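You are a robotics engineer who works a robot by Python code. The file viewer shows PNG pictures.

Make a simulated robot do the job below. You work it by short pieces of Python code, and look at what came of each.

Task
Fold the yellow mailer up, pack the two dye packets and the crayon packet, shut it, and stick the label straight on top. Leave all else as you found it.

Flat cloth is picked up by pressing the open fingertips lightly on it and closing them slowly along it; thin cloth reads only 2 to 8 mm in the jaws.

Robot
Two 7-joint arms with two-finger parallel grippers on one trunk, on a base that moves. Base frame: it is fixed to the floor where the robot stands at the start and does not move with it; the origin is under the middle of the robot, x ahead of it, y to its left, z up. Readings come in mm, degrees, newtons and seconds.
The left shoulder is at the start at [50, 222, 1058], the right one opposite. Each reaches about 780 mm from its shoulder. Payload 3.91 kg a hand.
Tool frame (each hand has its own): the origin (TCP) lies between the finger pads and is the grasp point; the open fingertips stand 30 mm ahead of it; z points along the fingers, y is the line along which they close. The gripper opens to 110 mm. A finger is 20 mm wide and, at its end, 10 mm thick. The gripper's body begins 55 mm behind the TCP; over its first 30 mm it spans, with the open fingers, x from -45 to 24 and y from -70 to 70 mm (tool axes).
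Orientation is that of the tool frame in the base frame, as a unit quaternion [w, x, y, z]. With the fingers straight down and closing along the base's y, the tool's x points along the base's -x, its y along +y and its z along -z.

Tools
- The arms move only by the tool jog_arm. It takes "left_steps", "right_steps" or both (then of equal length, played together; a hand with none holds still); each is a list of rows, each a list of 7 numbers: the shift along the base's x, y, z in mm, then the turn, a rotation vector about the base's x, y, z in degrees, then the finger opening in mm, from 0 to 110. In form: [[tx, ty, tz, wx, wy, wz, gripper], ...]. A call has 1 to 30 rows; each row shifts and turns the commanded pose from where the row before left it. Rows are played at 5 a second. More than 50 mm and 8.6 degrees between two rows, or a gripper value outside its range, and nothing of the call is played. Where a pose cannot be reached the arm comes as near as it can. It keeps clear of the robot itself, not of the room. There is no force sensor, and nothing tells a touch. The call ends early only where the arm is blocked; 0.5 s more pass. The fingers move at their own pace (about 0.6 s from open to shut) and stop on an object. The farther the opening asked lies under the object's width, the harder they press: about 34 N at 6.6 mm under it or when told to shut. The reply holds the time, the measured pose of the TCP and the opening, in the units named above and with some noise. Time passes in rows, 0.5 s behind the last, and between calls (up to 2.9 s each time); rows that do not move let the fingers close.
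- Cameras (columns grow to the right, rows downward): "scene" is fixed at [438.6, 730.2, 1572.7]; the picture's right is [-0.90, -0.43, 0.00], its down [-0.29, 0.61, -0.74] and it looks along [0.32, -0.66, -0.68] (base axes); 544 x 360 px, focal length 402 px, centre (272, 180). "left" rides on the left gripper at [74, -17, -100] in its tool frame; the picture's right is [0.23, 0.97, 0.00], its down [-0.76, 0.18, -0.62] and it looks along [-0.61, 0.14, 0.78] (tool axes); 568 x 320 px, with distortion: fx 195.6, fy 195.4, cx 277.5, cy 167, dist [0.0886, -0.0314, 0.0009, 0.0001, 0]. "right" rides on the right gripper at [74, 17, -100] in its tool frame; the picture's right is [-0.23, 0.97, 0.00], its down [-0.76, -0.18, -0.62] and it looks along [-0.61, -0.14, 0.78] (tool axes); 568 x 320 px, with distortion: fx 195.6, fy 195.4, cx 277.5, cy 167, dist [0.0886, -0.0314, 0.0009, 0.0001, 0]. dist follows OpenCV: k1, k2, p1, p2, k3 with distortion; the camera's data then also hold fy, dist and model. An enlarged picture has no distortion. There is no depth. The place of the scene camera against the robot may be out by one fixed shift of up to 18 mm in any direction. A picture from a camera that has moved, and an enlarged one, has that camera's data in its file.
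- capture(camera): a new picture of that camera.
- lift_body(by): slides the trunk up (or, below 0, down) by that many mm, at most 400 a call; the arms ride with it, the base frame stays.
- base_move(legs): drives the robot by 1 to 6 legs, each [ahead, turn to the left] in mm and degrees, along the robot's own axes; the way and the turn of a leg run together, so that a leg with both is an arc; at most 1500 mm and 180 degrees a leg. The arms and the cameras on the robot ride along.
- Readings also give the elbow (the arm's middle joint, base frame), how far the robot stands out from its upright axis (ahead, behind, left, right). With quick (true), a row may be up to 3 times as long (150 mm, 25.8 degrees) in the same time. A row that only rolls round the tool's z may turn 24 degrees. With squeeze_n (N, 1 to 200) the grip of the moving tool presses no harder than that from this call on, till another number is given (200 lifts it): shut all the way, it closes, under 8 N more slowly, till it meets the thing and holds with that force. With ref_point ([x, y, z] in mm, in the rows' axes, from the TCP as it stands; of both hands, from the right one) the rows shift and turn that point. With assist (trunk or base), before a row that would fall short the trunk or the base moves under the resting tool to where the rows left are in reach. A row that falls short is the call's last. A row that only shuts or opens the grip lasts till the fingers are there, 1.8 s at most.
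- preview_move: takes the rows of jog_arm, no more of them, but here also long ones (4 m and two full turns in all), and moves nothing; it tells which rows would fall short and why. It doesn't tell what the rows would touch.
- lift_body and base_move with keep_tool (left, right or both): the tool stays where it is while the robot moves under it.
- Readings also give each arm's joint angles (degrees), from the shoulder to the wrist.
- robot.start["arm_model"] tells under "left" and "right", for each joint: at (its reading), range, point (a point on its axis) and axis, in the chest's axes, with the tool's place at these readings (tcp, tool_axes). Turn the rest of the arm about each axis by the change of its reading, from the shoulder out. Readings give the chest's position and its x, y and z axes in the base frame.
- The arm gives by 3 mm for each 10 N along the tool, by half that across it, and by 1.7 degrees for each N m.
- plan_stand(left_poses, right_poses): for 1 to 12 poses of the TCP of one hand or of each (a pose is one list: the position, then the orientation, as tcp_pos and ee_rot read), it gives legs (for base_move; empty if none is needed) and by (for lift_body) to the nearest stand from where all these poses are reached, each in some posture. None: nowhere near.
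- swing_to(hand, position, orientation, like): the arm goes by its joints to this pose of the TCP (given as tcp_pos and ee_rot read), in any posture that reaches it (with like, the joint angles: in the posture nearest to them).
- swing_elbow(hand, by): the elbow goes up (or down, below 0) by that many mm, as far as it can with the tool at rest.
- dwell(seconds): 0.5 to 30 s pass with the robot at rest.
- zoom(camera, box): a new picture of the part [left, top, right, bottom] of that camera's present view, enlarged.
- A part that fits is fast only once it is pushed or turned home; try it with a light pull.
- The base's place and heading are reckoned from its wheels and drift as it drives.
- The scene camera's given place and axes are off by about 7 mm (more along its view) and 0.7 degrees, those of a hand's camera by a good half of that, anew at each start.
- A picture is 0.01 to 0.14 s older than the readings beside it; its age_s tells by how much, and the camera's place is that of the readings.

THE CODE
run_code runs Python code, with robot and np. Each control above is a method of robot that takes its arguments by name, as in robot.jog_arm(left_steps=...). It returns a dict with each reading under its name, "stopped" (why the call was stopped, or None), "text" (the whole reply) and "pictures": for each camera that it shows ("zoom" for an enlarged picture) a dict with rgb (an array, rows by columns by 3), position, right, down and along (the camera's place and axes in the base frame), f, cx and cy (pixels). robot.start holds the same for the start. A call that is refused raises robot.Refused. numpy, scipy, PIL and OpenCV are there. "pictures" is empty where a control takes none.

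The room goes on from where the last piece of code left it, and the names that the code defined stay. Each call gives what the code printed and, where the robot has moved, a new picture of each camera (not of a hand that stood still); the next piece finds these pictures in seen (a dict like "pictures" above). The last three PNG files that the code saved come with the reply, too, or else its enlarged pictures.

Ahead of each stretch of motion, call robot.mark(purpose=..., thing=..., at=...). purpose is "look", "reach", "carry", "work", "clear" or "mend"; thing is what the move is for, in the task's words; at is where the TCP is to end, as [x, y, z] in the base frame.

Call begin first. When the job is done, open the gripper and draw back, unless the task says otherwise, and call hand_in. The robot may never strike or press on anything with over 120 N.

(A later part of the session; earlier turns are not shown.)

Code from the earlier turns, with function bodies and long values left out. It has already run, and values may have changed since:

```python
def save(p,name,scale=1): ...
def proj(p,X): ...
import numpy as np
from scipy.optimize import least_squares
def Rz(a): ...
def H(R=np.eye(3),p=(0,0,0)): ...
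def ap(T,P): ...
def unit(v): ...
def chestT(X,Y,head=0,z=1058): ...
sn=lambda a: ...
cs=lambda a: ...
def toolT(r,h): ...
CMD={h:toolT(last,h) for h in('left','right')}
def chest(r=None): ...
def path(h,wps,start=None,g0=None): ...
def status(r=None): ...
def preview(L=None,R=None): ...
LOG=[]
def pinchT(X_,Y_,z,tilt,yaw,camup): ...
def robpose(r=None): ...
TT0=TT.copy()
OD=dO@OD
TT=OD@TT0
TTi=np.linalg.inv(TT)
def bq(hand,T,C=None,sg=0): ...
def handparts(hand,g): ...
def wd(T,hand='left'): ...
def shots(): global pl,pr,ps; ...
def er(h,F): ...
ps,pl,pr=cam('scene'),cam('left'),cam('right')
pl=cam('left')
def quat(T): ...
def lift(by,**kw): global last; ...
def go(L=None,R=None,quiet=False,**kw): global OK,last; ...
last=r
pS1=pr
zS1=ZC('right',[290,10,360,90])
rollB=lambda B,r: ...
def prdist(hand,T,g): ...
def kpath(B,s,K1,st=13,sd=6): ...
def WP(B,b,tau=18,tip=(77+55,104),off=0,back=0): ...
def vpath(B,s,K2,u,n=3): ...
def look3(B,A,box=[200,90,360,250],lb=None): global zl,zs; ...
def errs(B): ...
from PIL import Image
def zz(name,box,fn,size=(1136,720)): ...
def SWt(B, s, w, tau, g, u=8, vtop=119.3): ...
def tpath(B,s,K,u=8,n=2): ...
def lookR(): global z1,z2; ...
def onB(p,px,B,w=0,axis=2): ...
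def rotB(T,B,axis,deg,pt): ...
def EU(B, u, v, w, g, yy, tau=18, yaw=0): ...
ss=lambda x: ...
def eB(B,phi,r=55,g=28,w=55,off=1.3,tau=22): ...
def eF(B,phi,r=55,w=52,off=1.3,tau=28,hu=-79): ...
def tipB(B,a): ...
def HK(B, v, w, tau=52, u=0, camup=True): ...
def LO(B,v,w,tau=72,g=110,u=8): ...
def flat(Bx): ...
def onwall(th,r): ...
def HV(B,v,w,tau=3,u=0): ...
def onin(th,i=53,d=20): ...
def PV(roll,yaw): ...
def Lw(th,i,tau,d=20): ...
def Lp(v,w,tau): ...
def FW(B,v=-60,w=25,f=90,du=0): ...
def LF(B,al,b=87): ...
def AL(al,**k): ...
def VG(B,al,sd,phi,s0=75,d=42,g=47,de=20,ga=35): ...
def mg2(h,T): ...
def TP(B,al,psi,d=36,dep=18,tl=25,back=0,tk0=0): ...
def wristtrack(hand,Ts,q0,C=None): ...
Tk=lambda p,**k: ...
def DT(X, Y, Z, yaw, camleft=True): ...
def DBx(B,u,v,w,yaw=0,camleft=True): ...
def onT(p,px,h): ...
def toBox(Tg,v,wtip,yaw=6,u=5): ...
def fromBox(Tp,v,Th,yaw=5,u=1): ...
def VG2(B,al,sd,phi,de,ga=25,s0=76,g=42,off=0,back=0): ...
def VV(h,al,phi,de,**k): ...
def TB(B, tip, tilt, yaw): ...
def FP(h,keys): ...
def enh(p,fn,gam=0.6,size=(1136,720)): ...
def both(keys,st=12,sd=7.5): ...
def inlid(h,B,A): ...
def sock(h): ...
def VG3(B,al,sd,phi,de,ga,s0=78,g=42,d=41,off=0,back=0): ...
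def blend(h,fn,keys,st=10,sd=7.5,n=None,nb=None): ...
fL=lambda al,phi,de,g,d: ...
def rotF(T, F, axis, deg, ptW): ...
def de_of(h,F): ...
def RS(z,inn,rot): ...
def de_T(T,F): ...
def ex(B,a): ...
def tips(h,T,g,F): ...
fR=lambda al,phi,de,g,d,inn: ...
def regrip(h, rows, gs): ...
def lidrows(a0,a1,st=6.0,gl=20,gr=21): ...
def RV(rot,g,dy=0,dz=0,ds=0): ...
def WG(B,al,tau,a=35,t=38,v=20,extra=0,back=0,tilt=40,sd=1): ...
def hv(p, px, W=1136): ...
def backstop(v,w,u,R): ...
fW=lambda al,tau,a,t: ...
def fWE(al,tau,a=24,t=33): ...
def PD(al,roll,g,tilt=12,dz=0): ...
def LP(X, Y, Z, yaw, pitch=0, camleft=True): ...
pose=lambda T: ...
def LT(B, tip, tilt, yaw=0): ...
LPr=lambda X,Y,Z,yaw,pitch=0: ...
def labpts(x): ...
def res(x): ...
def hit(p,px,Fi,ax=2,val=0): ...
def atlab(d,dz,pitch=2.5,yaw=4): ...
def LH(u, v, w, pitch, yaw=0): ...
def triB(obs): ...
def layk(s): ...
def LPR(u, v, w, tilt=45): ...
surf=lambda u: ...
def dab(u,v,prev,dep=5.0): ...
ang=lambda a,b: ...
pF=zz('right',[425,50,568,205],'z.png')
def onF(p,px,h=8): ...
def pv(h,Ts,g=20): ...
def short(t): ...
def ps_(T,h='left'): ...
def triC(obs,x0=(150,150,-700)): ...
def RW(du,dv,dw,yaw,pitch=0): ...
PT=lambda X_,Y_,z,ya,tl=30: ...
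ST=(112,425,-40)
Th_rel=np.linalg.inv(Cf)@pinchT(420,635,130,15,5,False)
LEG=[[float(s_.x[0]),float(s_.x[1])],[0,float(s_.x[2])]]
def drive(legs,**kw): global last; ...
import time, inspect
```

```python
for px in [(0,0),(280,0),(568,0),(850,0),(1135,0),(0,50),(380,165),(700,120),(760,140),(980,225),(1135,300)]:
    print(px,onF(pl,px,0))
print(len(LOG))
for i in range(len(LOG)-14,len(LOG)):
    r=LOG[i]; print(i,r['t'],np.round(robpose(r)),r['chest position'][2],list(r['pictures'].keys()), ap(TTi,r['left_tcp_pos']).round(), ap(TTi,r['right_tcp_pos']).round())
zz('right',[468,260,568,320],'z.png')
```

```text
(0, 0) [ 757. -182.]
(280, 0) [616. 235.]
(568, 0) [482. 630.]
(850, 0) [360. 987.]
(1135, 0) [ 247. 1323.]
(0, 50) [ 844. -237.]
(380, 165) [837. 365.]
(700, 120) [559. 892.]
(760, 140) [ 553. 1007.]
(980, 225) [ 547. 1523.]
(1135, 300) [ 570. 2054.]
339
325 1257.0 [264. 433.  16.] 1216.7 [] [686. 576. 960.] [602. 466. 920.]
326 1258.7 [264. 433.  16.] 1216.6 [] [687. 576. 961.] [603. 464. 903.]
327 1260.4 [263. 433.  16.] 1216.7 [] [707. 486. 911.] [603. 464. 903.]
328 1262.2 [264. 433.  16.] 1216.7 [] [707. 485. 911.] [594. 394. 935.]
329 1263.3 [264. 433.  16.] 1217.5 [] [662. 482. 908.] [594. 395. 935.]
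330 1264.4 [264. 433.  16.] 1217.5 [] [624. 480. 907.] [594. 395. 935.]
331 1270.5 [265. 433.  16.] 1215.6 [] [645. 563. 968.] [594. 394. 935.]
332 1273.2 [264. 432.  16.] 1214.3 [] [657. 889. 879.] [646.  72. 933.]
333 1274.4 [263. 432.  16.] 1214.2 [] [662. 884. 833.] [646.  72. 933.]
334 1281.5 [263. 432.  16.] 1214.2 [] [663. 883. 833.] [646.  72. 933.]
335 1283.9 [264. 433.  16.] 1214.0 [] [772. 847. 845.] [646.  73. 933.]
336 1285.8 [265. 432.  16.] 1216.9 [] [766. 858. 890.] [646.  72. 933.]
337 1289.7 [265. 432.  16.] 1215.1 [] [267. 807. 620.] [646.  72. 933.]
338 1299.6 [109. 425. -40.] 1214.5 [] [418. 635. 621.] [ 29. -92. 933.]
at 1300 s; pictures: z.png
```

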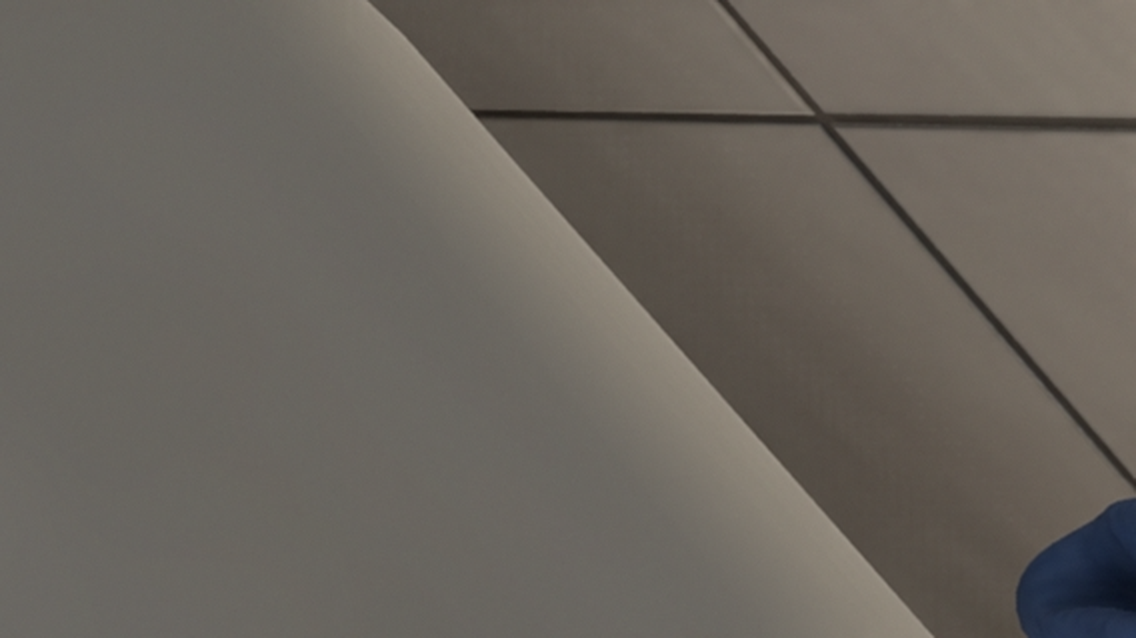

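```python
zr=zz('right',[468,260,568,320],'z.png'); zs=zz('scene',[330,300,420,360],'z2.png')
print(zr['rgb'].shape, zs['rgb'].shape)
def ray(p,px):
    o=np.array(p['position'],float); d=np.array(p['along'])+np.array(p['right'])*(px[0]-p['cx'])/p['f']+np.array(p['down'])*(px[1]-p['cy'])/p['f']
    return o,unit(d)
def tri2(a,b):
    (o1,d1),(o2,d2)=a,b; t=np.linalg.lstsq(np.stack([d1,-d2],1),o2-o1,rcond=None)[0]; P,Q=o1+t[0]*d1,o2+t[1]*d2
    return (P+Q)/2,np.linalg.norm(P-Q)
sr=zr['rgb'].shape[1]/1136; ss=zs['rgb'].shape[1]/1088
Ci=np.linalg.inv(chest())
for a in [(1020,600),(1110,505),(1080,590)]:
  for b in [(265,365),(400,345),(540,385),(720,410),(798,560),(450,700)]:
    P,e=tri2(ray(zr,np.array(a)*sr),ray(zs,np.array(b)*ss)); print(a,b,ap(TTi,P).round(),ap(Ci,P).round(),round(e,1))
```

```text
(319, 568, 3) (360, 544, 3)
(1020, 600) (265, 365) [402. 289. 422.] [ 311.   85. -793.] 2.2
(1020, 600) (400, 345) [377. 273. 449.] [ 303.   57. -767.] 1.0
(1020, 600) (540, 385) [350. 262. 469.] [ 290.   30. -746.] 13.4
(1020, 600) (720, 410) [318. 246. 497.] [ 275.   -2. -718.] 25.4
(1020, 600) (798, 560) [299. 251. 499.] [ 257.  -11. -717.] 59.2
(1020, 600) (450, 700) [351. 297. 430.] [ 268.   57. -786.] 78.4
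(1110, 505) (265, 365) [403. 280. 394.] [ 318.   78. -821.] 15.3
(1110, 505) (400, 345) [378. 264. 422.] [ 309.   50. -793.] 13.5
(1110, 505) (540, 385) [350. 253. 445.] [ 295.   23. -771.] 1.8
(1110, 505) (720, 410) [318. 237. 475.] [ 280.   -9. -741.] 14.7
(1110, 505) (798, 560) [298. 242. 475.] [ 262.  -18. -740.] 49.4
(1110, 505) (450, 700) [351. 288. 401.] [ 274.   51. -814.] 67.6
(1080, 590) (265, 365) [400. 288. 415.] [ 311.   83. -800.] 10.0
(1080, 590) (400, 345) [376. 272. 442.] [ 302.   55. -774.] 8.5
(1080, 590) (540, 385) [349. 261. 463.] [ 289.   29. -753.] 6.4
(1080, 590) (720, 410) [317. 245. 491.] [ 274.   -4. -724.] 18.9
(1080, 590) (798, 560) [297. 250. 492.] [ 257.  -13. -723.] 53.0
(1080, 590) (450, 700) [349. 296. 422.] [ 267.   56. -794.] 71.3
at 1300 s; pictures: z.png, z2.png
```

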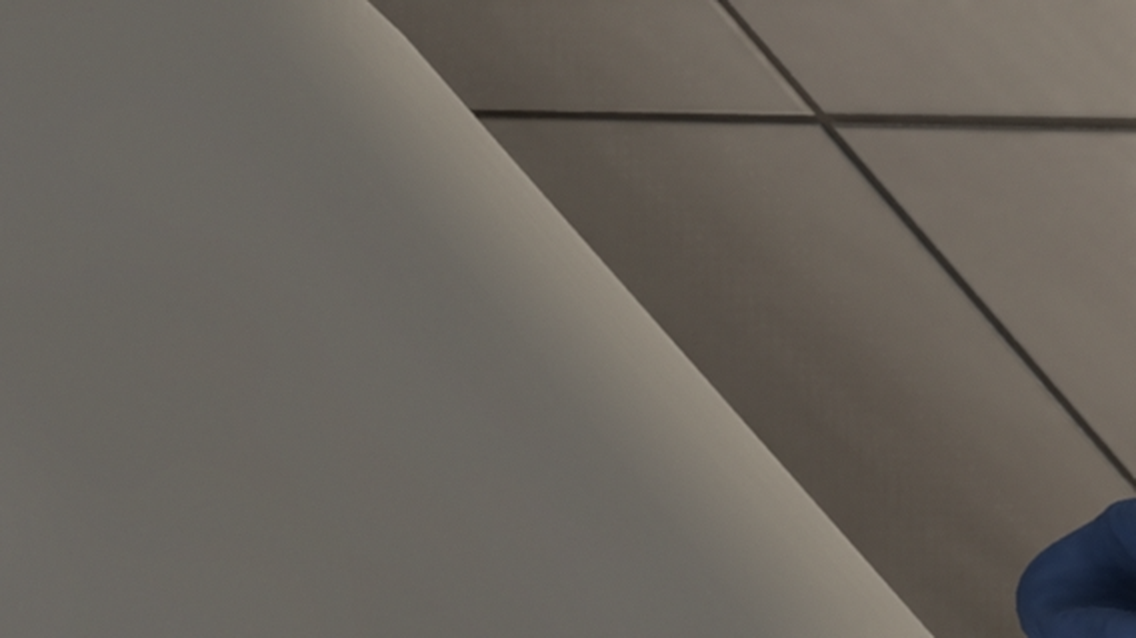

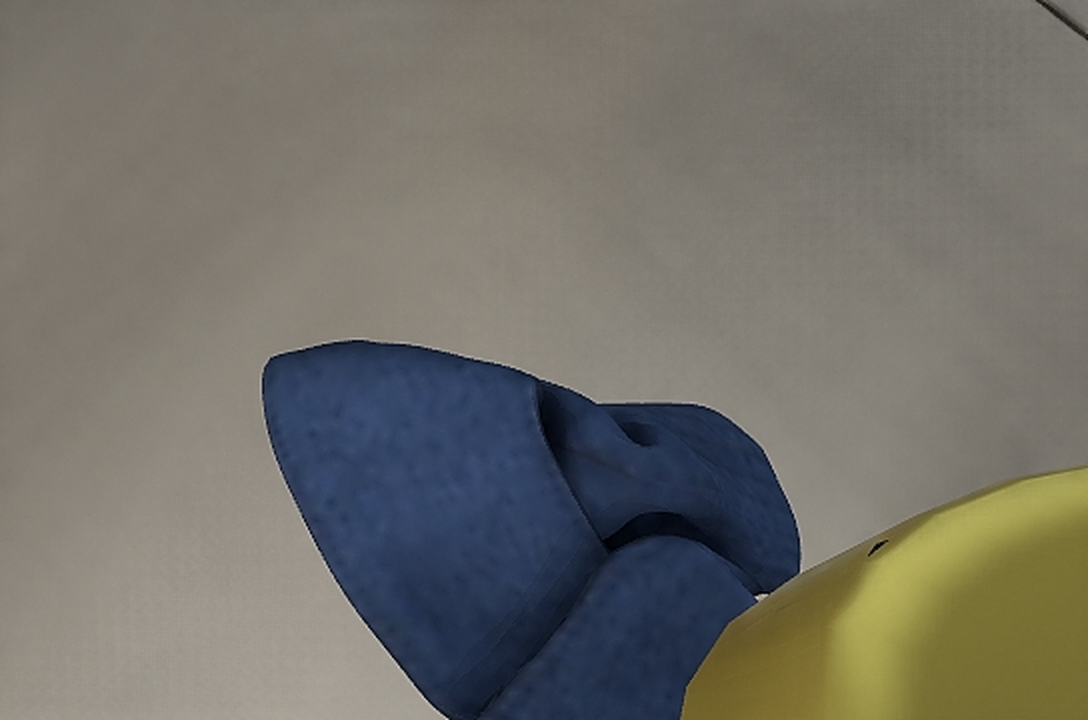

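```python
found=[]
def scan(name,v,depth=0):
    if isinstance(v,dict):
        if 'rgb' in v and 'position' in v: found.append((name,v)); return
        if depth<3:
            for k,w in v.items(): scan(f'{name}[{k!r}]',w,depth+1)
    elif isinstance(v,(list,tuple)) and depth<3 and len(v)<500 and len(v) and isinstance(v[0],(dict,list,tuple)):
        for k,w in enumerate(v): scan(f'{name}[{k}]',w,depth+1)
for k,v in list(globals().items()):
    if k not in('found',): scan(k,v)
print(len(found))
def bluefrac(p):
    a=p['rgb'].astype(int); return ((a[...,2]>a[...,0]+25)&(a[...,2]>a[...,1]+12)&(a[...,2]<150)).mean()
for n,p in found:
    b=bluefrac(p); pos=ap(TTi,p['position'])
    if pos[2]<1500 and b>0.003: print(n,round(b,3),pos.round(),(TTi[:3,:3]@np.array(p['along'])).round(2),round(p['f']))
import os; print(sorted([(int(os.path.getmtime(f)-time.time()),f) for f in os.listdir('.') if f.endswith('.png')])[-25:], os.getcwd())
```

```text
328
r1 0.014 [ 319.  -98. 1148.] [ 0.6  0.1 -0.8] 697
r2 0.045 [ 319.  -98. 1148.] [ 0.6  0.1 -0.8] 460
S['pictures']['right'] 0.018 [ 319.  -98. 1148.] [ 0.6  0.1 -0.8] 196
rA 0.046 [ 453.  111. 1290.] [ 0.6  0.  -0.8] 438
lA 0.027 [ 278.  701. 1207.] [ 0.5  0.3 -0.8] 491
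rB 0.051 [ 453.  111. 1290.] [ 0.6  0.  -0.8] 638
f3 0.014 [ 453.  111. 1290.] [ 0.6  0.  -0.8] 838
rC 0.006 [683. 334. 944.] [ 0.9  0.4 -0.3] 323
rD 0.004 [683. 334. 944.] [ 0.9  0.4 -0.3] 196
rCr 0.006 [682. 331. 945.] [ 0.9  0.4 -0.3] 323
rE 0.075 [682. 331. 945.] [ 0.9  0.4 -0.3] 664
r6 0.015 [615. 357. 917.] [ 0.9  0.  -0.4] 220
ho[1][0] 0.015 [615. 357. 917.] [ 0.9  0.  -0.4] 220
b2 0.006 [607. 353. 892.] [ 0.9  0.  -0.4] 196
obs2[12][0] 0.007 [ 822.  187. 1087.] [ 0.3  0.7 -0.7] 196
obs2[13][0] 0.007 [ 822.  187. 1087.] [ 0.3  0.7 -0.7] 196
obs2[14][0] 0.007 [ 822.  187. 1087.] [ 0.3  0.7 -0.7] 196
obs2[15][0] 0.018 [717. 765. 933.] [ 1.  -0.1  0.3] 196
obs2[16][0] 0.007 [ 822.  187. 1087.] [ 0.3  0.7 -0.7] 196
za 0.023 [731. 557. 868.] [ 0.7  0.8 -0. ] 900
zb 0.027 [731. 555. 870.] [ 0.7  0.8 -0. ] 900
zr 0.015 [-83. -41. 956.] [ 0.9 -0.4 -0.2] 965
zl 0.006 [747. 583. 965.] [-0.  -0.6 -0.8] 592
pr2 0.02 [ 621.  440. 1010.] [ 0.7  0.7 -0.1] 196
p133 0.006 [ 839.  767. 1328.] [-0.  -0.1 -1. ] 196
pS1 0.01 [ 488.  401. 1010.] [ 0.1  0.7 -0.7] 196
zS1 0.114 [ 488.  401. 1010.] [ 0.1  0.7 -0.7] 823
prA 0.024 [ 605. -131.  998.] [-0.  -0.6 -0.8] 196
obsL[0][0] 0.011 [ 651.  712. 1043.] [ 0.4 -0.6 -0.7] 196
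obsL[1][0] 0.011 [ 651.  712. 1043.] [ 0.4 -0.6 -0.7] 196
obsL[2][0] 0.011 [ 651.  712. 1043.] [ 0.4 -0.6 -0.7] 196
obsL[3][0] 0.011 [ 651.  712. 1043.] [ 0.4 -0.6 -0.7] 196
obsL[4][0] 0.011 [ 651.  712. 1043.] [ 0.4 -0.6 -0.7] 196
obsL[5][0] 0.011 [ 651.  712. 1043.] [ 0.4 -0.6 -0.7] 196
obsL[6][0] 0.011 [ 651.  712. 1043.] [ 0.4 -0.6 -0.7] 196
obsL[7][0] 0.011 [ 651.  712. 1043.] [ 0.4 -0.6 -0.7] 196
ob2[0][0] 0.011 [ 651.  712. 1043.] [ 0.4 -0.6 -0.7] 196
ob2[1][0] 0.011 [ 651.  712. 1043.] [ 0.4 -0.6 -0.7] 196
ob2[2][0] 0.011 [ 651.  712. 1043.] [ 0.4 -0.6 -0.7] 196
ob2[3][0] 0.011 [ 651.  712. 1043.] [ 0.4 -0.6 -0.7] 196
ob2[4][0] 0.011 [ 651.  712. 1043.] [ 0.4 -0.6 -0.7] 196
ob2[5][0] 0.011 [ 651.  712. 1043.] [ 0.4 -0.6 -0.7] 196
ob2[6][0] 0.011 [ 651.  712. 1043.] [ 0.4 -0.6 -0.7] 196
ob2[7][0] 0.011 [ 651.  712. 1043.] [ 0.4 -0.6 -0.7] 196
lo[3][0] 0.024 [ 605. -131.  998.] [-0.  -0.6 -0.8] 196
lo_[3][0] 0.024 [ 605. -131.  998.] [-0.  -0.6 -0.8] 196
pR 0.007 [ 524.  311. 1000.] [ 0.5  0.7 -0.5] 322
pF 0.042 [ 524.  311. 1000.] [ 0.5  0.7 -0.5] 414
[(-15523, 'z1.png'), (-2750, 'a.png'), (-2748, 'b.png'), (-2746, 'c.png'), (-470, 'z3.png'), (-141, 't.png'), (-69, 's.png'), (-68, 'l.png'), (-67, 'r.png'), (-24, 'z.png'), (-23, 'z2.png')] /workdir/runs/start0
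at 1300 s; pictures: none, as the robot has not moved
```

```python
save(pS1,'a.png',2); save(zS1,'b.png',2); save(pF,'c.png',2)
```

```text
at 1300 s; pictures: a.png, b.png, c.png
```

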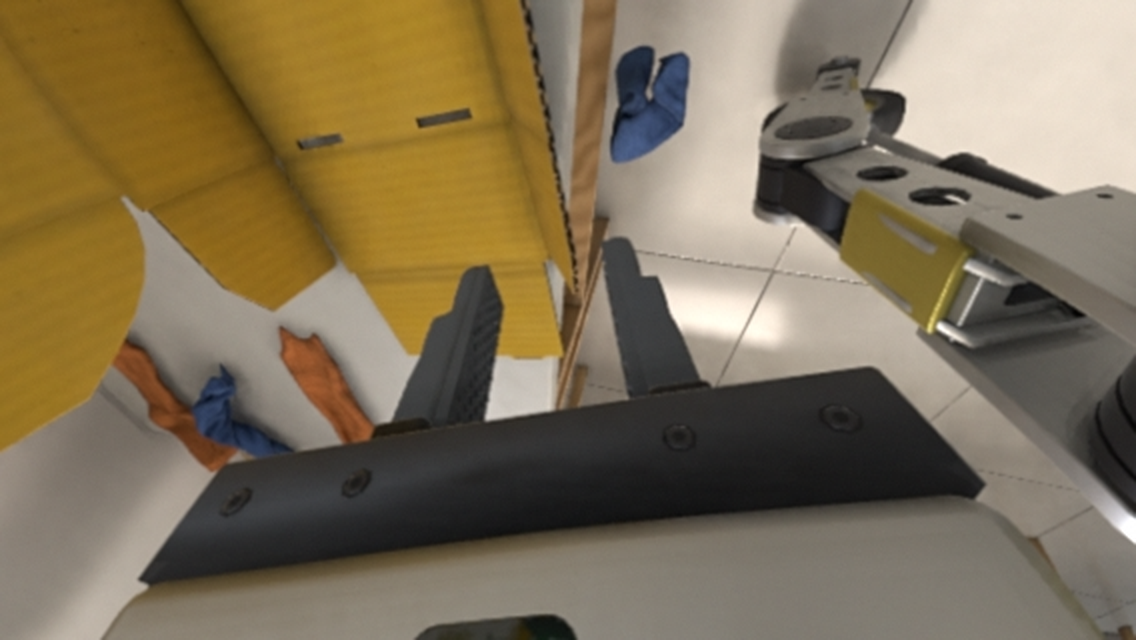

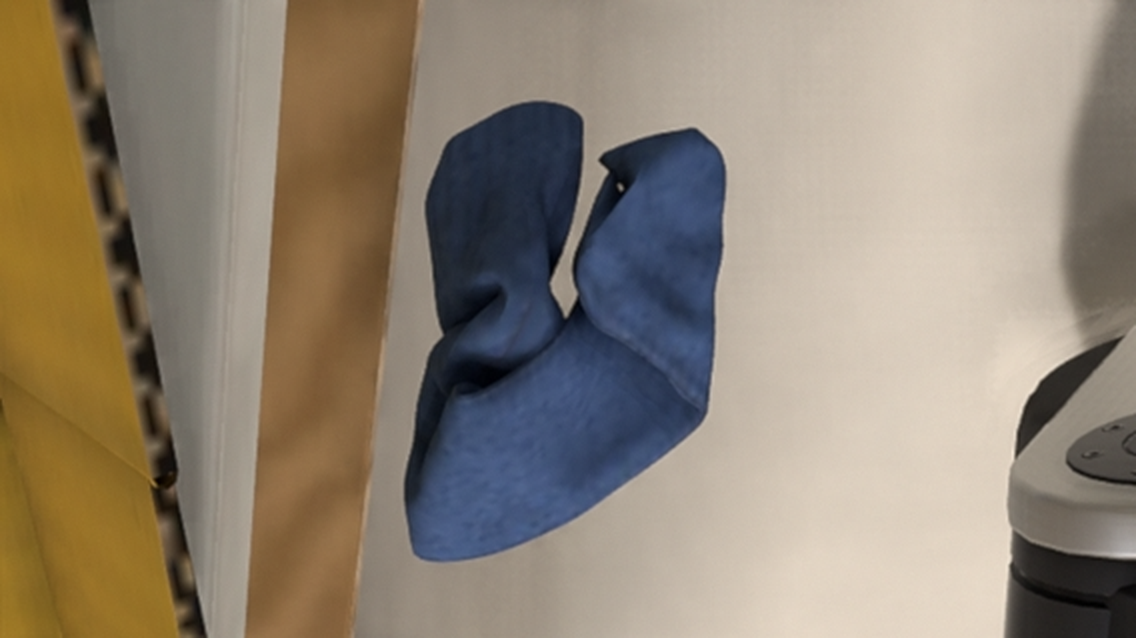

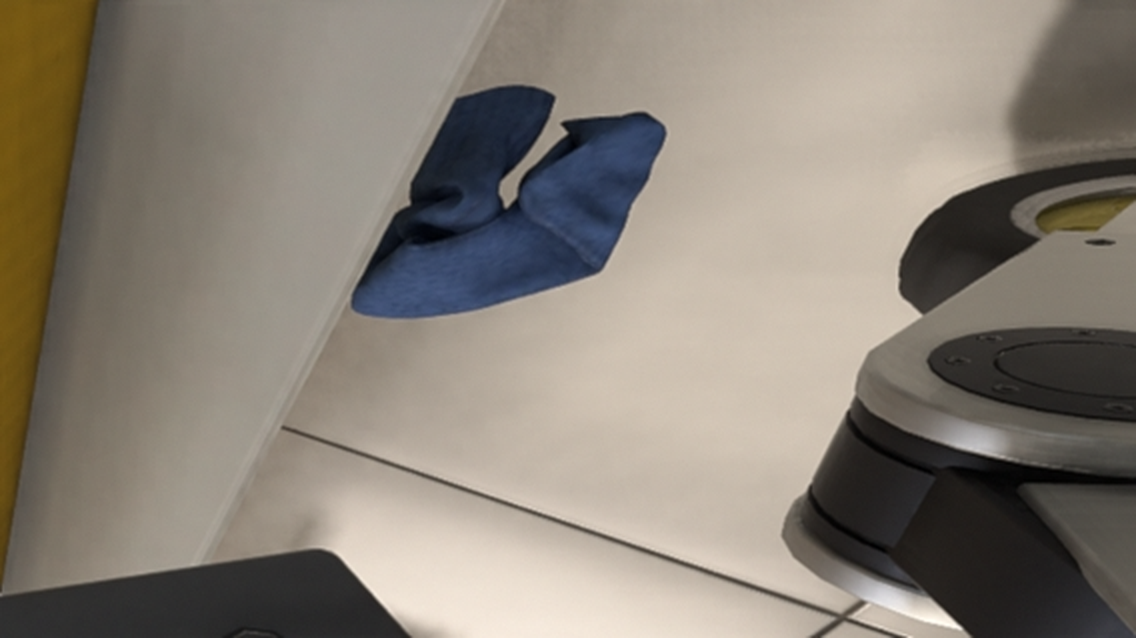

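```python
def findlog(p,h='right'):
    off=np.array([74,17 if h=='right' else -17,-100.])
    d=[np.linalg.norm(ap(toolT(r,h),off)-np.array(p['position'])) for r in LOG]; i=int(np.argmin(d)); return i,d[i]
def baseT(r):
    C=chest(r).copy(); yaw=np.degrees(np.arctan2(C[1,0],C[0,0])); return H(Rz(yaw),(C[0,3],C[1,3],0))
for p in (zS1,pF):
    i,d=findlog(p); print(i,round(d,1),LOG[i]['t'],np.round(robpose(LOG[i])),LOG[i]['chest position'],LOG[i]['robot x, y, heading'])
print(last['robot x, y, heading'],last['chest position'])
i1,_=findlog(zS1); i2,_=findlog(pF)
def rayB(p,px,Bt):
    o,d=ray(p,np.array(px)/2); Bi_=np.linalg.inv(Bt); return ap(Bi_,o),Bi_[:3,:3]@d
def triN(rs):
    A=sum(np.eye(3)-np.outer(d,d) for o,d in rs); b=sum((np.eye(3)-np.outer(d,d))@o for o,d in rs); P=np.linalg.solve(A,b)
    return P,[round(float(np.linalg.norm(np.cross(P-o,d))),1) for o,d in rs]
F={'fold':((418,555),(357,310),(268,362)),'hole':((452,395),(410,243),(540,385)),'junc':((578,308),(518,205),(607,543))}
for k,(a,b,c) in F.items():
    rs=[rayB(zS1,a,baseT(LOG[i1])),rayB(pF,b,baseT(LOG[i2])),rayB(zs,c,baseT(last))]
    print(k,'on robot',*[np.round(x) for x in triN(rs)],'| pairs',triN(rs[:2])[0].round(),triN(rs[1:])[0].round())
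    rs=[rayB(zS1,a,TT),rayB(pF,b,TT)]; print('   fixed in room',*triN(rs))
```

```text
236 1.5 1030.2 [264. 432.  16.] [408.5, 302.0, 1216.1] [404.3, 305.1, -6.8]
328 0.9 1262.2 [264. 433.  16.] [408.5, 302.4, 1216.7] [404.3, 305.1, -6.8]
[259.2, 355.4, -62.3] [262.2, 353.6, 1214.5]
fold on robot [308.  85. 429.] [0. 1. 1.] | pairs [308.  86. 425.] [308.  85. 429.]
   fixed in room [537.4 597.3 428.9] [0.5, 0.5]
hole on robot [285.  30. 464.] [1. 0. 1.] | pairs [286.  31. 459.] [284.  29. 464.]
   fixed in room [530.5 538.7 462.8] [0.7, 0.7]
junc on robot [250.  17. 450.] [1. 1. 2.] | pairs [249.  18. 445.] [250.  17. 450.]
   fixed in room [499.  515.9 447.9] [0.1, 0.1]
at 1300 s; pictures: none, as the robot has not moved
```

```python
Bq=baseT(LOG[i2])
F2={'toe tip':((602,160),(563,124)),'toe corner':((695,128),(645,112)),'toe side':((722,160),(665,128)),'heel':((705,412),(600,268)),'cuff r':((580,118),(555,95)),'cuff top':((530,100),(510,85)),'gap':((568,318),(508,208)),'toe inner':((575,265),(520,190))}
for k,(a,b) in F2.items():
    P,e=triN([rayB(zS1,a,Bq),rayB(pF,b,Bq)]); print(k,P.round(),e)
print(pS1.get('dist'),pS1.keys())
print('knee',triN([rayB(pS1,(815,127),Bq),rayB(pF,(1095,375),Bq)]))
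print([ (r['t'],r['stands out'],round(r['chest position'][2])) for r in LOG[::25]])
print(robot.start['text'][:3000])
```

```text
toe tip [241. -17. 436.] [0.3, 0.3]
toe corner [216. -19. 434.] [0.5, 0.5]
toe side [209.  -9. 426.] [0.2, 0.2]
heel [215.  56. 429.] [0.3, 0.3]
cuff r [247. -27. 424.] [0.1, 0.1]
cuff top [262. -34. 426.] [1.5, 1.5]
gap [253.  20. 443.] [0.0, 0.0]
toe inner [248.   2. 467.] [0.4, 0.4]
[ 0.1 -0.   0.   0.   0. ] dict_keys(['position', 'right', 'down', 'along', 'f', 'cx', 'cy', 'fy', 'dist', 'model', 'age_s', 'rgb'])
knee (array([ 88.7,  53.3, 517.9]), [6.4, 6.4])
[(14.3, [696.0, 293.0, 579.0, 293.0], 1200), (132.9, [707.0, 293.0, 495.0, 293.0], 1040), (300.1, [568.0, 293.0, 330.0, 545.0], 1041), (442.4, [623.0, 293.0, 459.0, 293.0], 1156), (506.5, [646.0, 293.0, 441.0, 293.0], 1155), (589.8, [644.0, 293.0, 418.0, 293.0], 1156), (724.7, [671.0, 293.0, 407.0, 318.0], 1155), (817.7, [666.0, 293.0, 313.0, 369.0], 1157), (908.3, [669.0, 293.0, 429.0, 400.0], 1216), (992.2, [432.0, 293.0, 524.0, 574.0], 1216), (1072.2, [545.0, 293.0, 355.0, 551.0], 1216), (1125.7, [467.0, 293.0, 424.0, 484.0], 1215), (1198.5, [508.0, 293.0, 521.0, 641.0], 1214), (1257.0, [523.0, 293.0, 444.0, 350.0], 1217)]
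t: 0.0
left_tcp_pos: [336.2, 421.9, 968.2]
left_ee_rot: [0.0, 0.0, 1.0, 0.0]
left_gripper_width: 110.0
left_joint angles: [3.2, 99.6, 9.6, 111.4, 103.7, -98.3, 23.0]
left_elbow: [67.2, 513.1, 1112.1]
right_tcp_pos: [334.8, -228.9, 1047.1]
right_ee_rot: [0.001, 0.0, 1.0, 0.0]
right_gripper_width: 109.9
right_joint angles: [-20.1, 131.1, 43.9, 118.2, -48.6, 85.6, -130.5]
right_elbow: [132.1, -434.7, 1246.2]
trunk travel left (down, up): [-300.0, 182.0]
robot x, y, heading: [3.6, 3.0, -0.1]
stands out: [381.0, 293.0, 579.0, 510.0]
chest position: [-0.3, -0.1, 1058.0]
chest axes: [[1.0, 0.0, 0.0], [0.0, 1.0, 0.0], [0.0, 0.0, 1.0]]
at 1300 s; pictures: none, as the robot has not moved
```

```python
Bs_=baseT(last)
def kT(x,y,z,tilt,tyaw,xyaw,B=None):
    """tips' midpoint at (x,y,z) in robot-base coords; fingers lean by tilt toward tyaw; camera side toward xyaw"""
    B=Bs_ if B is None else B
    zt=np.array([cs(tyaw)*sn(tilt),sn(tyaw)*sn(tilt),-cs(tilt)]); xt=np.array([cs(xyaw),sn(xyaw),0]); xt=unit(xt-zt*(xt@zt))
    R=np.stack([xt,np.cross(zt,xt),zt],1); return B@H(R,np.array([x,y,z])-30*zt)
for zc in (1160,1130,1100,1060):
    C=chest().copy(); C[2,3]=zc
    for tilt,ty in((0,0),(15,-45),(25,-45),(20,0),(20,-90)):
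        for xy in (0,180):
            T=kT(272,-12,428,tilt,ty,xy); w=np.linalg.norm(ap(T,(0,0,-190))-ap(C,(50,222.2,0)))
            print(zc,tilt,ty,xy,round(w),bq('left',T,C))
```

```text
1160 0 0 0 605 None
1160 0 0 180 605 None
1160 15 -45 0 584 (13, [19, -9, -88, 20, 23, -21, -110])
1160 15 -45 180 584 (13, [19, -9, -88, 20, 23, -21, 70])
1160 25 -45 0 580 (18, [16, -4, -89, 26, -8, -13, -77])
1160 25 -45 180 580 (18, [16, -4, -89, 26, -8, -13, 103])
1160 20 0 0 594 None
1160 20 0 180 594 None
1160 20 -90 0 592 None
1160 20 -90 180 592 None
1130 0 0 0 580 (11, [24, -11, -88, 26, 36, -44, -120])
1130 0 0 180 580 (11, [24, -11, -88, 26, 36, -44, 60])
1130 15 -45 0 557 (24, [20, 2, -90, 45, 17, -34, -101])
1130 15 -45 180 557 (24, [20, 2, -90, 45, 17, -34, 79])
1130 25 -45 0 553 (25, [29, 2, -119, 47, -1, -25, -52])
1130 25 -45 180 553 (25, [29, 2, -119, 47, -1, -25, 128])
1130 20 0 0 567 (17, [17, -6, -90, 38, -5, -44, -86])
1130 20 0 180 567 (17, [17, -6, -90, 38, -5, -44, 94])
1130 20 -90 0 566 (25, [27, 3, -99, 39, 65, -24, -134])
1130 20 -90 180 566 (25, [27, 3, -99, 39, 65, -24, 46])
1100 0 0 0 555 (20, [26, -2, -89, 46, 33, -53, -112])
1100 0 0 180 555 (20, [26, -2, -89, 46, 33, -53, 68])
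1100 15 -45 0 531 (26, [36, 4, -119, 58, 26, -36, -75])
1100 15 -45 180 531 (26, [36, 4, -119, 58, 26, -36, 105])
1100 25 -45 0 525 (26, [34, 7, -120, 61, 1, -32, -54])
1100 25 -45 180 525 (26, [34, 7, -120, 61, 1, -32, 126])
1100 20 0 0 541 (23, [18, 1, -92, 53, -2, -53, -87])
1100 20 0 180 541 (23, [18, 1, -92, 53, -2, -53, 93])
1100 20 -90 0 539 (28, [39, 6, -119, 54, 60, -21, -107])
1100 20 -90 180 539 (28, [39, 6, -119, 54, 60, -21, 73])
1060 0 0 0 523 (25, [39, 2, -108, 62, 45, -56, -97])
1060 0 0 180 523 (25, [39, 2, -108, 62, 45, -56, 83])
1060 15 -45 0 497 (27, [42, 8, -120, 72, 25, -43, -71])
1060 15 -45 180 497 (27, [42, 8, -120, 72, 25, -43, 109])
1060 25 -45 0 490 (25, [39, 11, -121, 75, 4, -40, -54])
1060 25 -45 180 490 (25, [39, 11, -121, 75, 4, -40, 126])
1060 20 0 0 507 (26, [32, 4, -111, 68, 11, -61, -74])
1060 20 0 180 507 (26, [32, 4, -111, 68, 11, -61, 106])
1060 20 -90 0 505 (27, [45, 11, -120, 69, 50, -27, -93])
1060 20 -90 180 505 (27, [45, 11, -120, 69, 50, -27, 87])
at 1300 s; pictures: none, as the robot has not moved
```

```python
def triG(obs,B,x0=(100,50,500)):
    s_=least_squares(lambda X:np.concatenate([proj(p,ap(B,X))*2-np.array(px) for p,px in obs]),np.array(x0,float)); return s_.x.round(1),np.abs(s_.fun).max().round(1)
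print('knee cap',triG([(pS1,(815,127)),(pF,(1098,375))],Bq))
Bsi=np.linalg.inv(Bs_)
T0=CMD['left']; print((Bsi@T0).round(2))
def handpts(g=44):
    P=[]
    for x in(-45,24):
        for y in(-70,-35,0,35,70):
            for z in(-55,-85): P.append((x,y,z))
    for a in range(0,360,45):
        for z in(-110,-150,-190): P.append((52*cs(a),52*sn(a),z))
    for x in(55,100):
        for y in(-45,10):
            for z in(-85,-135): P.append((x,y,z))
    for x in(-10,10):
        for s in(-1,1): P+= [(x,s*(g/2+10),30),(x,s*(g/2+18),-20)]
    return np.array(P,float)
def legdist(Pb,zc):
    half=(zc-280-100)/2; kx=np.sqrt(427**2-half**2); K=np.array([kx,100+half]); Hh=np.array([0,zc-280.]); W=np.array([0,100.])
    def seg(p,a,b):
        t=np.clip((p-a)@(b-a)/((b-a)@(b-a)),0,1); return np.linalg.norm(p-a-np.outer(t,b-a),axis=1),t
    q=Pb[:,[0,2]]; d1,t=seg(q,K,Hh); d1=d1-(55+35*t); d2=seg(q,K,W)[0]-55; d=np.minimum(d1,d2)
    dy=np.maximum(53-np.abs(Pb[:,1]),np.abs(Pb[:,1])-175)
    return np.where((d>0)&(dy>0),np.hypot(d,dy),np.maximum(d,dy)).min()
wps=[kT(175,315,590,18,25,160),kT(240,235,585,20,0,100),kT(285,130,570,20,-25,40),kT(300,15,545,20,-40,-15)]
seq=path('left',[(T,44,30,8.4) for T in wps]); print(len(seq))
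for T,g in seq[::2]+seq[-1:]:
    P=np.array([ap(T,p) for p in handpts()]); Pt=np.array([ap(TTi,p) for p in P]); Pb=np.array([ap(Bsi,p) for p in P])
    print(ap(Bsi,T[:3,3]).round(),'maxX',Pt[:,0].max().round(),'leg',legdist(Pb,1215).round(),'wd',round(wd(T)))
wristtrack('left',[T for T,g in seq[::3]],last['left_joint angles'])
print(pv('left',[T for T,g in seq][:30],44))
```

```text
knee cap (array([ 85.3,  70.6, 481.5]), np.float64(3.2))
[[ -0.7  -0.7   0.2 102.5]
 [ -0.7   0.7   0.2 360.4]
 [ -0.3   0.   -1.  619.3]
 [  0.    0.    0.    1. ]]
29
[110. 354. 619.] maxX 453.0 leg 61.0 wd 424
[127. 342. 619.] maxX 473.0 leg 69.0 wd 424
[143. 330. 619.] maxX 488.0 leg 71.0 wd 424
[159. 317. 619.] maxX 497.0 leg 65.0 wd 424
[176. 300. 618.] maxX 497.0 leg 47.0 wd 426
[194. 278. 616.] maxX 488.0 leg 30.0 wd 429
[212. 257. 615.] maxX 491.0 leg 20.0 wd 433
[230. 235. 613.] maxX 491.0 leg 18.0 wd 438
[243. 206. 609.] maxX 487.0 leg 17.0 wd 446
[256. 177. 605.] maxX 495.0 leg 23.0 wd 455
[269. 149. 600.] maxX 495.0 leg 36.0 wd 466
[278. 118. 595.] maxX 491.0 leg 52.0 wd 479
[283.  86. 587.] maxX 480.0 leg 64.0 wd 493
[287.  54. 580.] maxX 462.0 leg 68.0 wd 508
[292.  22. 573.] maxX 436.0 leg 77.0 wd 526
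[292.  22. 573.] maxX 436.0 leg 77.0 wd 526
24 [21, 58, -114, 95, -12, -48, 148] 32 [23, 56, -115, 95, -11, -50, 123] 31 [26, 54, -115, 95, -10, -50, 99] 31 [28, 50, -115, 94, -10, -50, 74] 32 [31, 46, -115, 93, -9, -49, 49] 32 [33, 42, -114, 90, -7, -46, 24] 33 [34, 36, -113, 86, -3, -43, -2] 34 [35, 30, -112, 81, 3, -39, -30] 36 [34, 22, -111, 74, 6, -38, -55] 34 [35, 13, -113, 64, 12, -35, -79] 
every row is in reach
at 1300 s; pictures: scene
```

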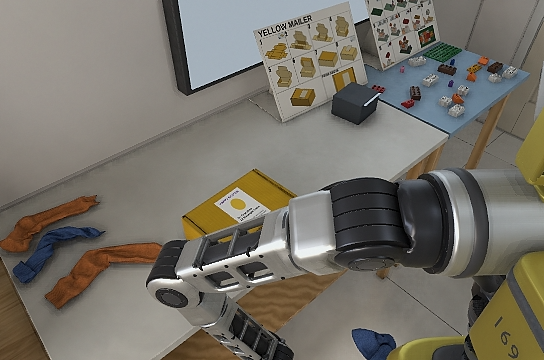

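```python
def legdist(Pb,zc,L=400.):
    half=390-(1216-zc)/2; kx=np.sqrt(L**2-half**2); K=np.array([kx,91+half]); Hh=np.array([0,91+2*half]); W=np.array([0,91.])
    def seg(p,a,b):
        t=np.clip((p-a)@(b-a)/((b-a)@(b-a)),0,1); return np.linalg.norm(p-a-np.outer(t,b-a),axis=1),t
    q=Pb[:,[0,2]]; d1,t=seg(q,K,Hh); d1=d1-(55+35*t); d2=seg(q,K,W)[0]-55; d=np.minimum(d1,d2)
    dy=np.maximum(62-np.abs(Pb[:,1]),np.abs(Pb[:,1])-175)
    return np.where((d>0)&(dy>0),np.hypot(d,dy),np.maximum(d,dy)).min()
wps=[kT(178,320,590,18,25,160),kT(250,245,585,19,0,100),kT(295,135,570,20,-25,40),kT(300,15,545,20,-40,-15)]
seq=path('left',[(T,g,30,8.4) for T,g in zip(wps,(44,44,50,56))]); print(len(seq))
mx=[];lg=[]
for T,g in seq:
    P=ap(T,np.concatenate(list(handparts('left',g).values())+[handpts(g)])); mx.append(ap(TTi,P)[:,0].max()); lg.append(legdist(ap(Bsi,P),1215))
print(np.round(mx),np.round(lg))
if max(mx)<515 and min(lg)>15:
    robot.mark(purpose='mend',thing='blue sock that fell on to the robot base',at=[float(a) for a in wps[-1][:3,3]])
    # keep the grip changes at 3 mm or more per row
    seq=[(T,44 if i<len(seq)-4 else 44+3*(i-len(seq)+5)) for i,(T,g) in enumerate(seq)]
    go(L=seq); print(ap(Bsi,last['left_elbow']).round(), last['stands out']); shots()
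```

```text
29
[454. 465. 475. 484. 491. 497. 502. 504. 504. 501. 498. 500. 504. 506. 506. 499. 501. 505. 507. 508. 507. 504. 500. 494. 486. 477. 465. 452. 436.] [62. 65. 71. 76. 72. 69. 66. 63. 55. 49. 44. 40. 38. 37. 38. 35. 34. 36. 39. 45. 52. 61. 65. 69. 71. 73. 75. 78. 81.]
left tcp [416.5 103.3 572.6] err [-0.8 -1.8 -0.6] rot err [ 0.4 -0.2  0.3] grip 56.2 q [40.2, 5.6, -126.0, 59.4, 17.5, -31.4, -76.9]
right tcp [ -7.5 -94.5 932.5] err [ 1.2 -1.5 -0.5] rot err [-0.  -0.   0.2] grip 20.1 q [-28.0, 102.5, -51.9, 132.2, -48.5, -80.3, 53.5]
t 1305.9 chest [262.1, 353.7, 1214.9] stopped None
[232. 238. 984.] [361.0, 293.0, 310.0, 582.0]
at 1306 s; pictures: scene, left, s.png, l.png, r.png
```

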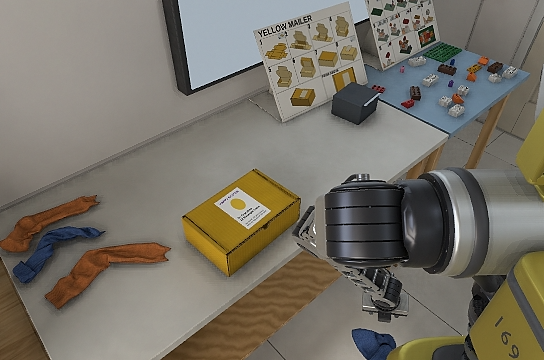

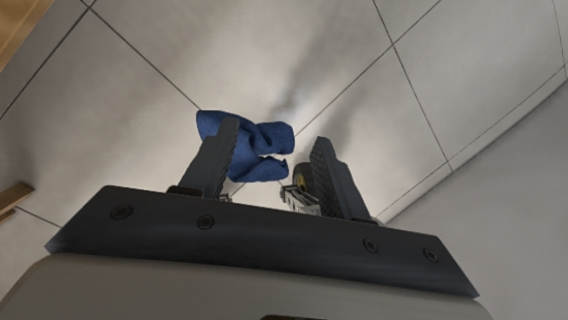

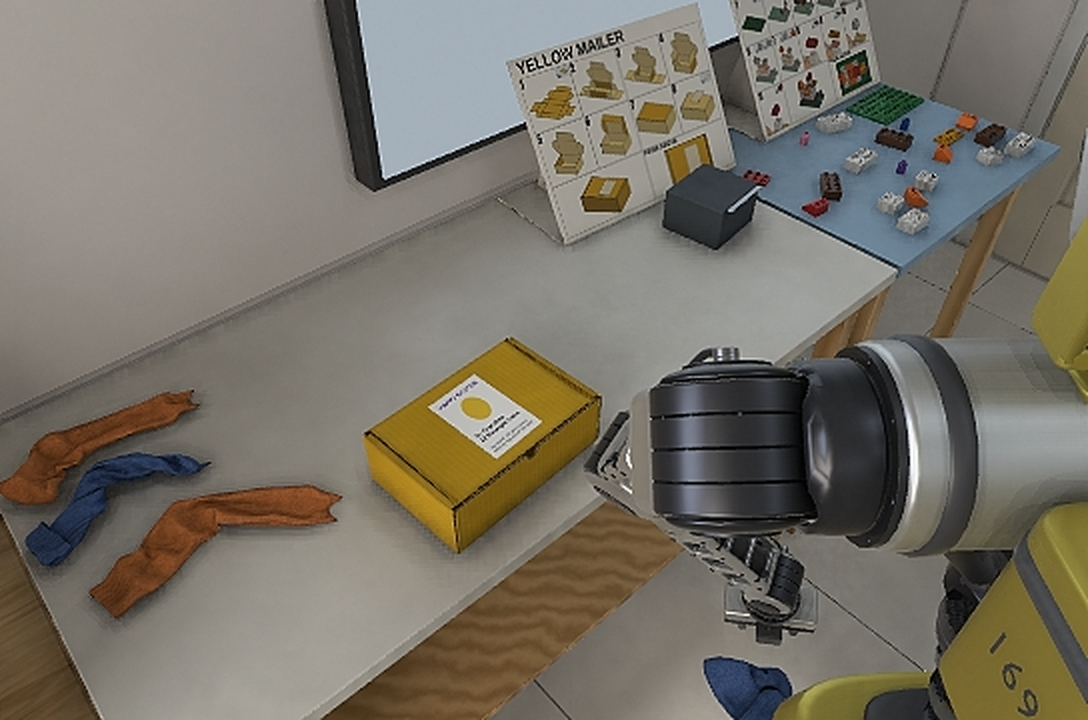

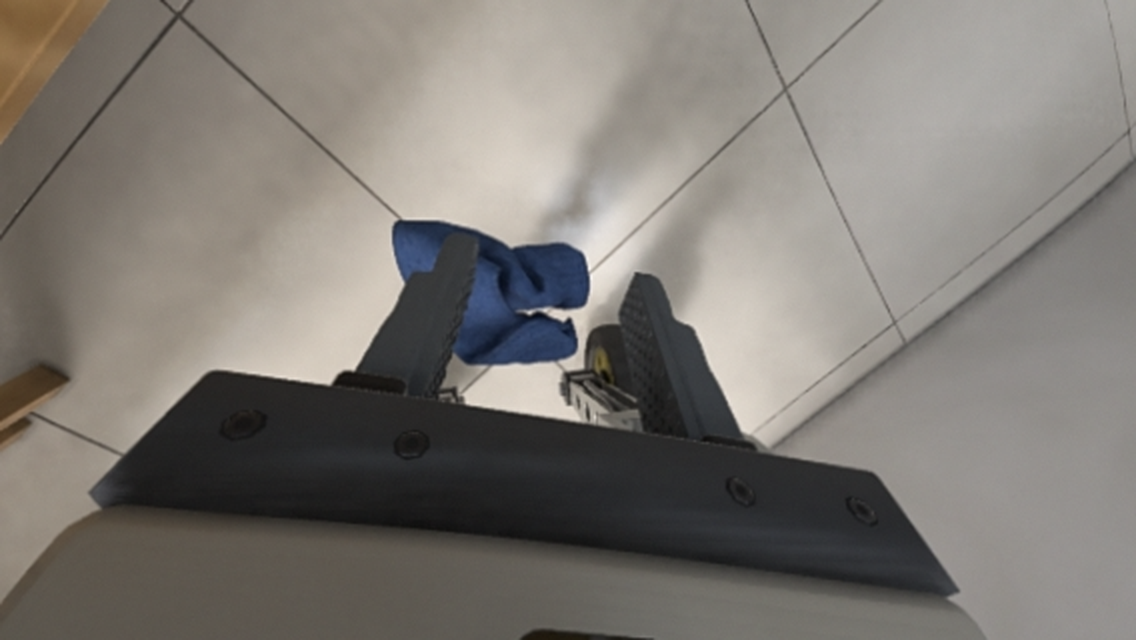

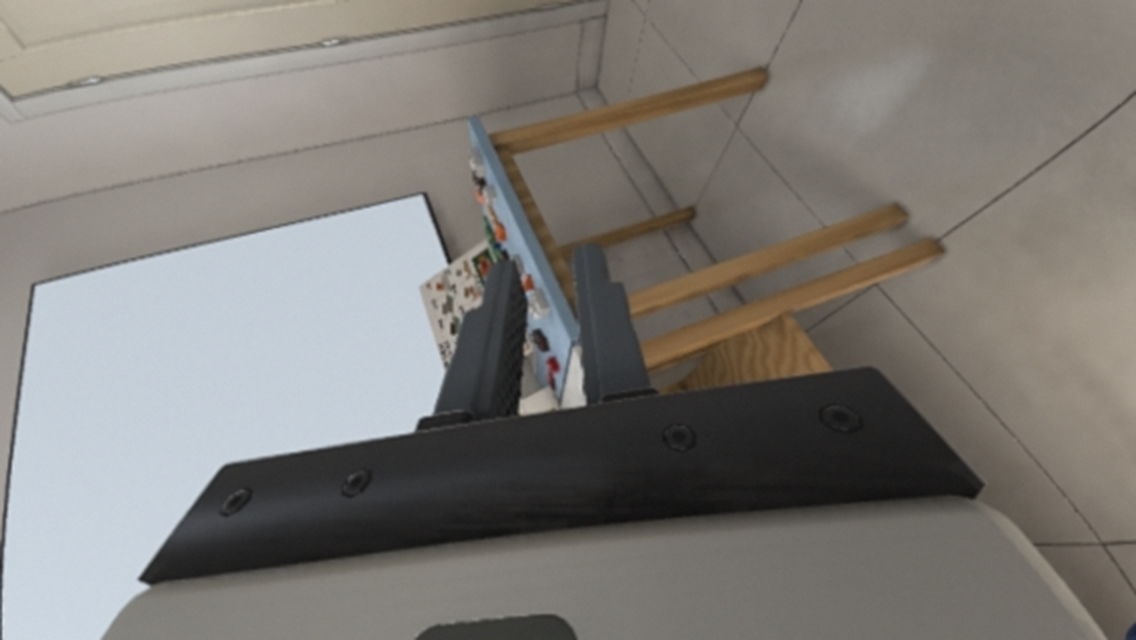

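```python
zK=zz('left',[175,90,325,200],'z.png'); print(zK['rgb'].shape)
Bs_=baseT(last); Bsi=np.linalg.inv(Bs_)
im=Image.fromarray(zK['rgb']).resize((zK['rgb'].shape[1]*2,zK['rgb'].shape[0]*2),Image.LANCZOS); im.save('z.png'); print(im.size)
for k,P in dict(fold=(308,85,429),hole=(285,30,464),junc=(250,17,450),toetip=(241,-17,436),cuffr=(247,-27,424),cufftop=(262,-34,426),heel=(215,56,429)).items(): print(k,(proj(zK,ap(Bs_,P))*2).round())
```

```text
(319, 568, 3)
(1136, 638)
fold [261. 120.]
hole [553. 250.]
junc [622. 389.]
toetip [758. 390.]
cuffr [786. 347.]
cufftop [816. 288.]
heel [459. 511.]
at 1306 s; pictures: z.png
```

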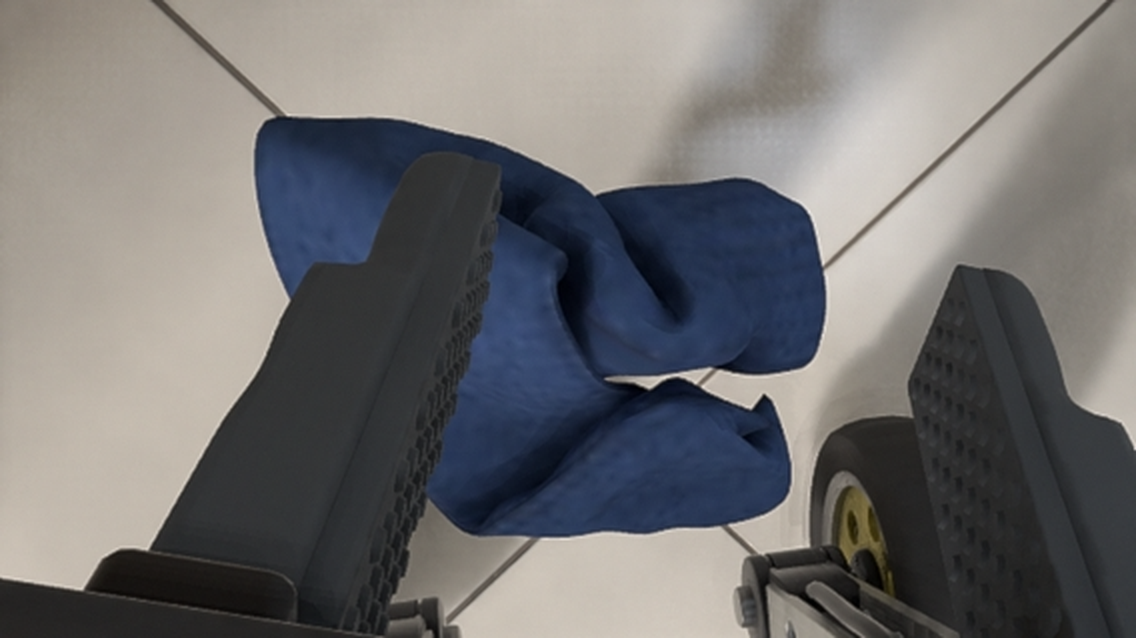

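```python
for k,px in dict(o1=(745,180),o2=(805,210),end=(825,300),i1=(810,365),i2=(730,370),neck=(597,195),crease=(680,320)).items(): print(k,onB(zK,np.array(px)/2,Bs_,426).round())
for k,(a,b,c) in dict(fold=((268,122),(268,362),(418,555)),hole=((562,258),(540,385),(452,395)),crease=((682,318),(650,437),(500,292)),junc=((610,382),(607,543),(578,308)),neck=((597,195),(597,405),None)).items():
    rs=[rayB(zK,a,Bs_),rayB(zs,b,Bs_)]+([rayB(zS1,c,Bq)] if c else []); print(k,*triN(rs))
HP=np.concatenate(list(handparts('left',46).values())+[handpts(46)])
res=[]
for zc in (1165,1155,1145,1135,1125,1110):
    C=chest().copy(); C[2,3]=zc
    for tilt in (0,5,10,15,20,25):
        for ty in (-90,-60,-30,0):
            for xy in (-20,-10,0,10):
                T=kT(272,-14,424,tilt,ty,xy); w=np.linalg.norm(ap(T,(0,0,-190))-ap(C,(50,222.2,0)))
                if w<578:
                    dz=(Bsi@T)[2,1]*46
                    res.append((round(legdist(ap(Bsi@T,HP),zc)),zc,tilt,ty,xy,round(w),round(dz,1)))
res.sort(reverse=True); 
for r_ in res[:12]: print(r_)
print([r_ for r_ in res if abs(r_[-1])<5][:10])
```

```text
o1 [289. -17. 426.]
o2 [281. -31. 426.]
end [259. -36. 426.]
i1 [242. -33. 426.]
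i2 [243. -12. 426.]
neck [288.  17. 426.]
crease [257.  -1. 426.]
fold [308.3  84.6 430. ] [1.2, 1.4, 0.2]
hole [284.4  29.2 466. ] [0.9, 0.9, 1.3]
crease [269.6   5.7 465.5] [0.2, 0.7, 0.6]
junc [250.8  17.9 448.9] [1.5, 1.5, 2.1]
neck [289.8  14.7 443.5] [4.2, 4.2]
(11, 1135, 15, -90, -20, 574, np.float64(11.2))
(8, 1145, 15, -60, -20, 575, np.float64(7.8))
(7, 1135, 20, -90, -20, 574, np.float64(14.9))
(7, 1135, 10, -90, -20, 577, np.float64(7.5))
(6, 1125, 15, -90, -20, 566, np.float64(11.2))
(6, 1125, 10, -90, -20, 568, np.float64(7.5))
(5, 1125, 5, -90, 10, 573, np.float64(3.9))
(4, 1135, 15, -90, -10, 574, np.float64(11.7))
(4, 1125, 5, -60, 10, 571, np.float64(3.8))
(4, 1110, 10, -90, -20, 556, np.float64(7.5))
(3, 1135, 25, -90, -20, 576, np.float64(18.5))
(3, 1135, 10, -60, -20, 572, np.float64(5.2))
[(5, 1125, 5, -90, 10, 573, np.float64(3.9)), (4, 1125, 5, -60, 10, 571, np.float64(3.8)), (3, 1110, 5, -90, 10, 561, np.float64(3.9)), (0, 1125, 5, -30, 10, 571, np.float64(2.6)), (0, 1110, 5, -60, 10, 558, np.float64(3.8)), (0, 1110, 0, 0, 10, 568, np.float64(0.0)), (0, 1110, 0, -30, 10, 568, np.float64(0.0)), (0, 1110, 0, -60, 10, 568, np.float64(0.0)), (0, 1110, 0, -90, 10, 568, np.float64(0.0)), (-1, 1125, 5, -90, -20, 573, np.float64(3.8))]
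at 1306 s; pictures: none, as the robot has not moved
```

```python
res=[]
for zc in range(1150,1080,-5):
    C=chest().copy(); C[2,3]=zc
    for xy in (10,20,25,30,35):
        for tilt in (-10,-5,0,5,10,15):
            T=kT(272,-12,424,tilt,xy,xy); w=np.linalg.norm(ap(T,(0,0,-190))-ap(C,(50,222.2,0)))
            if w<574: res.append((round(legdist(ap(Bsi@T,HP),zc)),zc,tilt,xy,round(w)))
res.sort(reverse=True); print(res[:16])
print(preview(path('left',[(kT(272,-12,520,0,25,25),50,30)]),None) if False else pv('left',[kT(272,-12,520,0,25,25),kT(272,-12,424,0,25,25)],50))
```

```text
[(13, 1115, 0, 30, 571), (13, 1110, -5, 25, 571), (12, 1115, 0, 35, 571), (12, 1115, -5, 35, 574), (12, 1110, -5, 30, 570), (12, 1110, -5, 20, 572), (12, 1105, -5, 25, 567), (12, 1105, -5, 20, 568), (12, 1105, -10, 25, 574), (11, 1110, 0, 35, 567), (11, 1110, 0, 30, 567), (11, 1110, -5, 35, 569), (11, 1105, 0, 35, 563), (11, 1105, -5, 30, 566), (11, 1105, -10, 30, 572), (11, 1100, -5, 30, 562)]
left hand would fall short: row 2 (row 2: the arm would meet the robot's body; short by 92.0 mm and 0.0 degrees; no clear posture reaches the last pose from here; it does with the base -100.0 mm ahead and 0.0 to the left and the trunk moved by -300.0; with assist the robot looks for a place from which the rows are in reach)
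at 1306 s; pictures: scene
```

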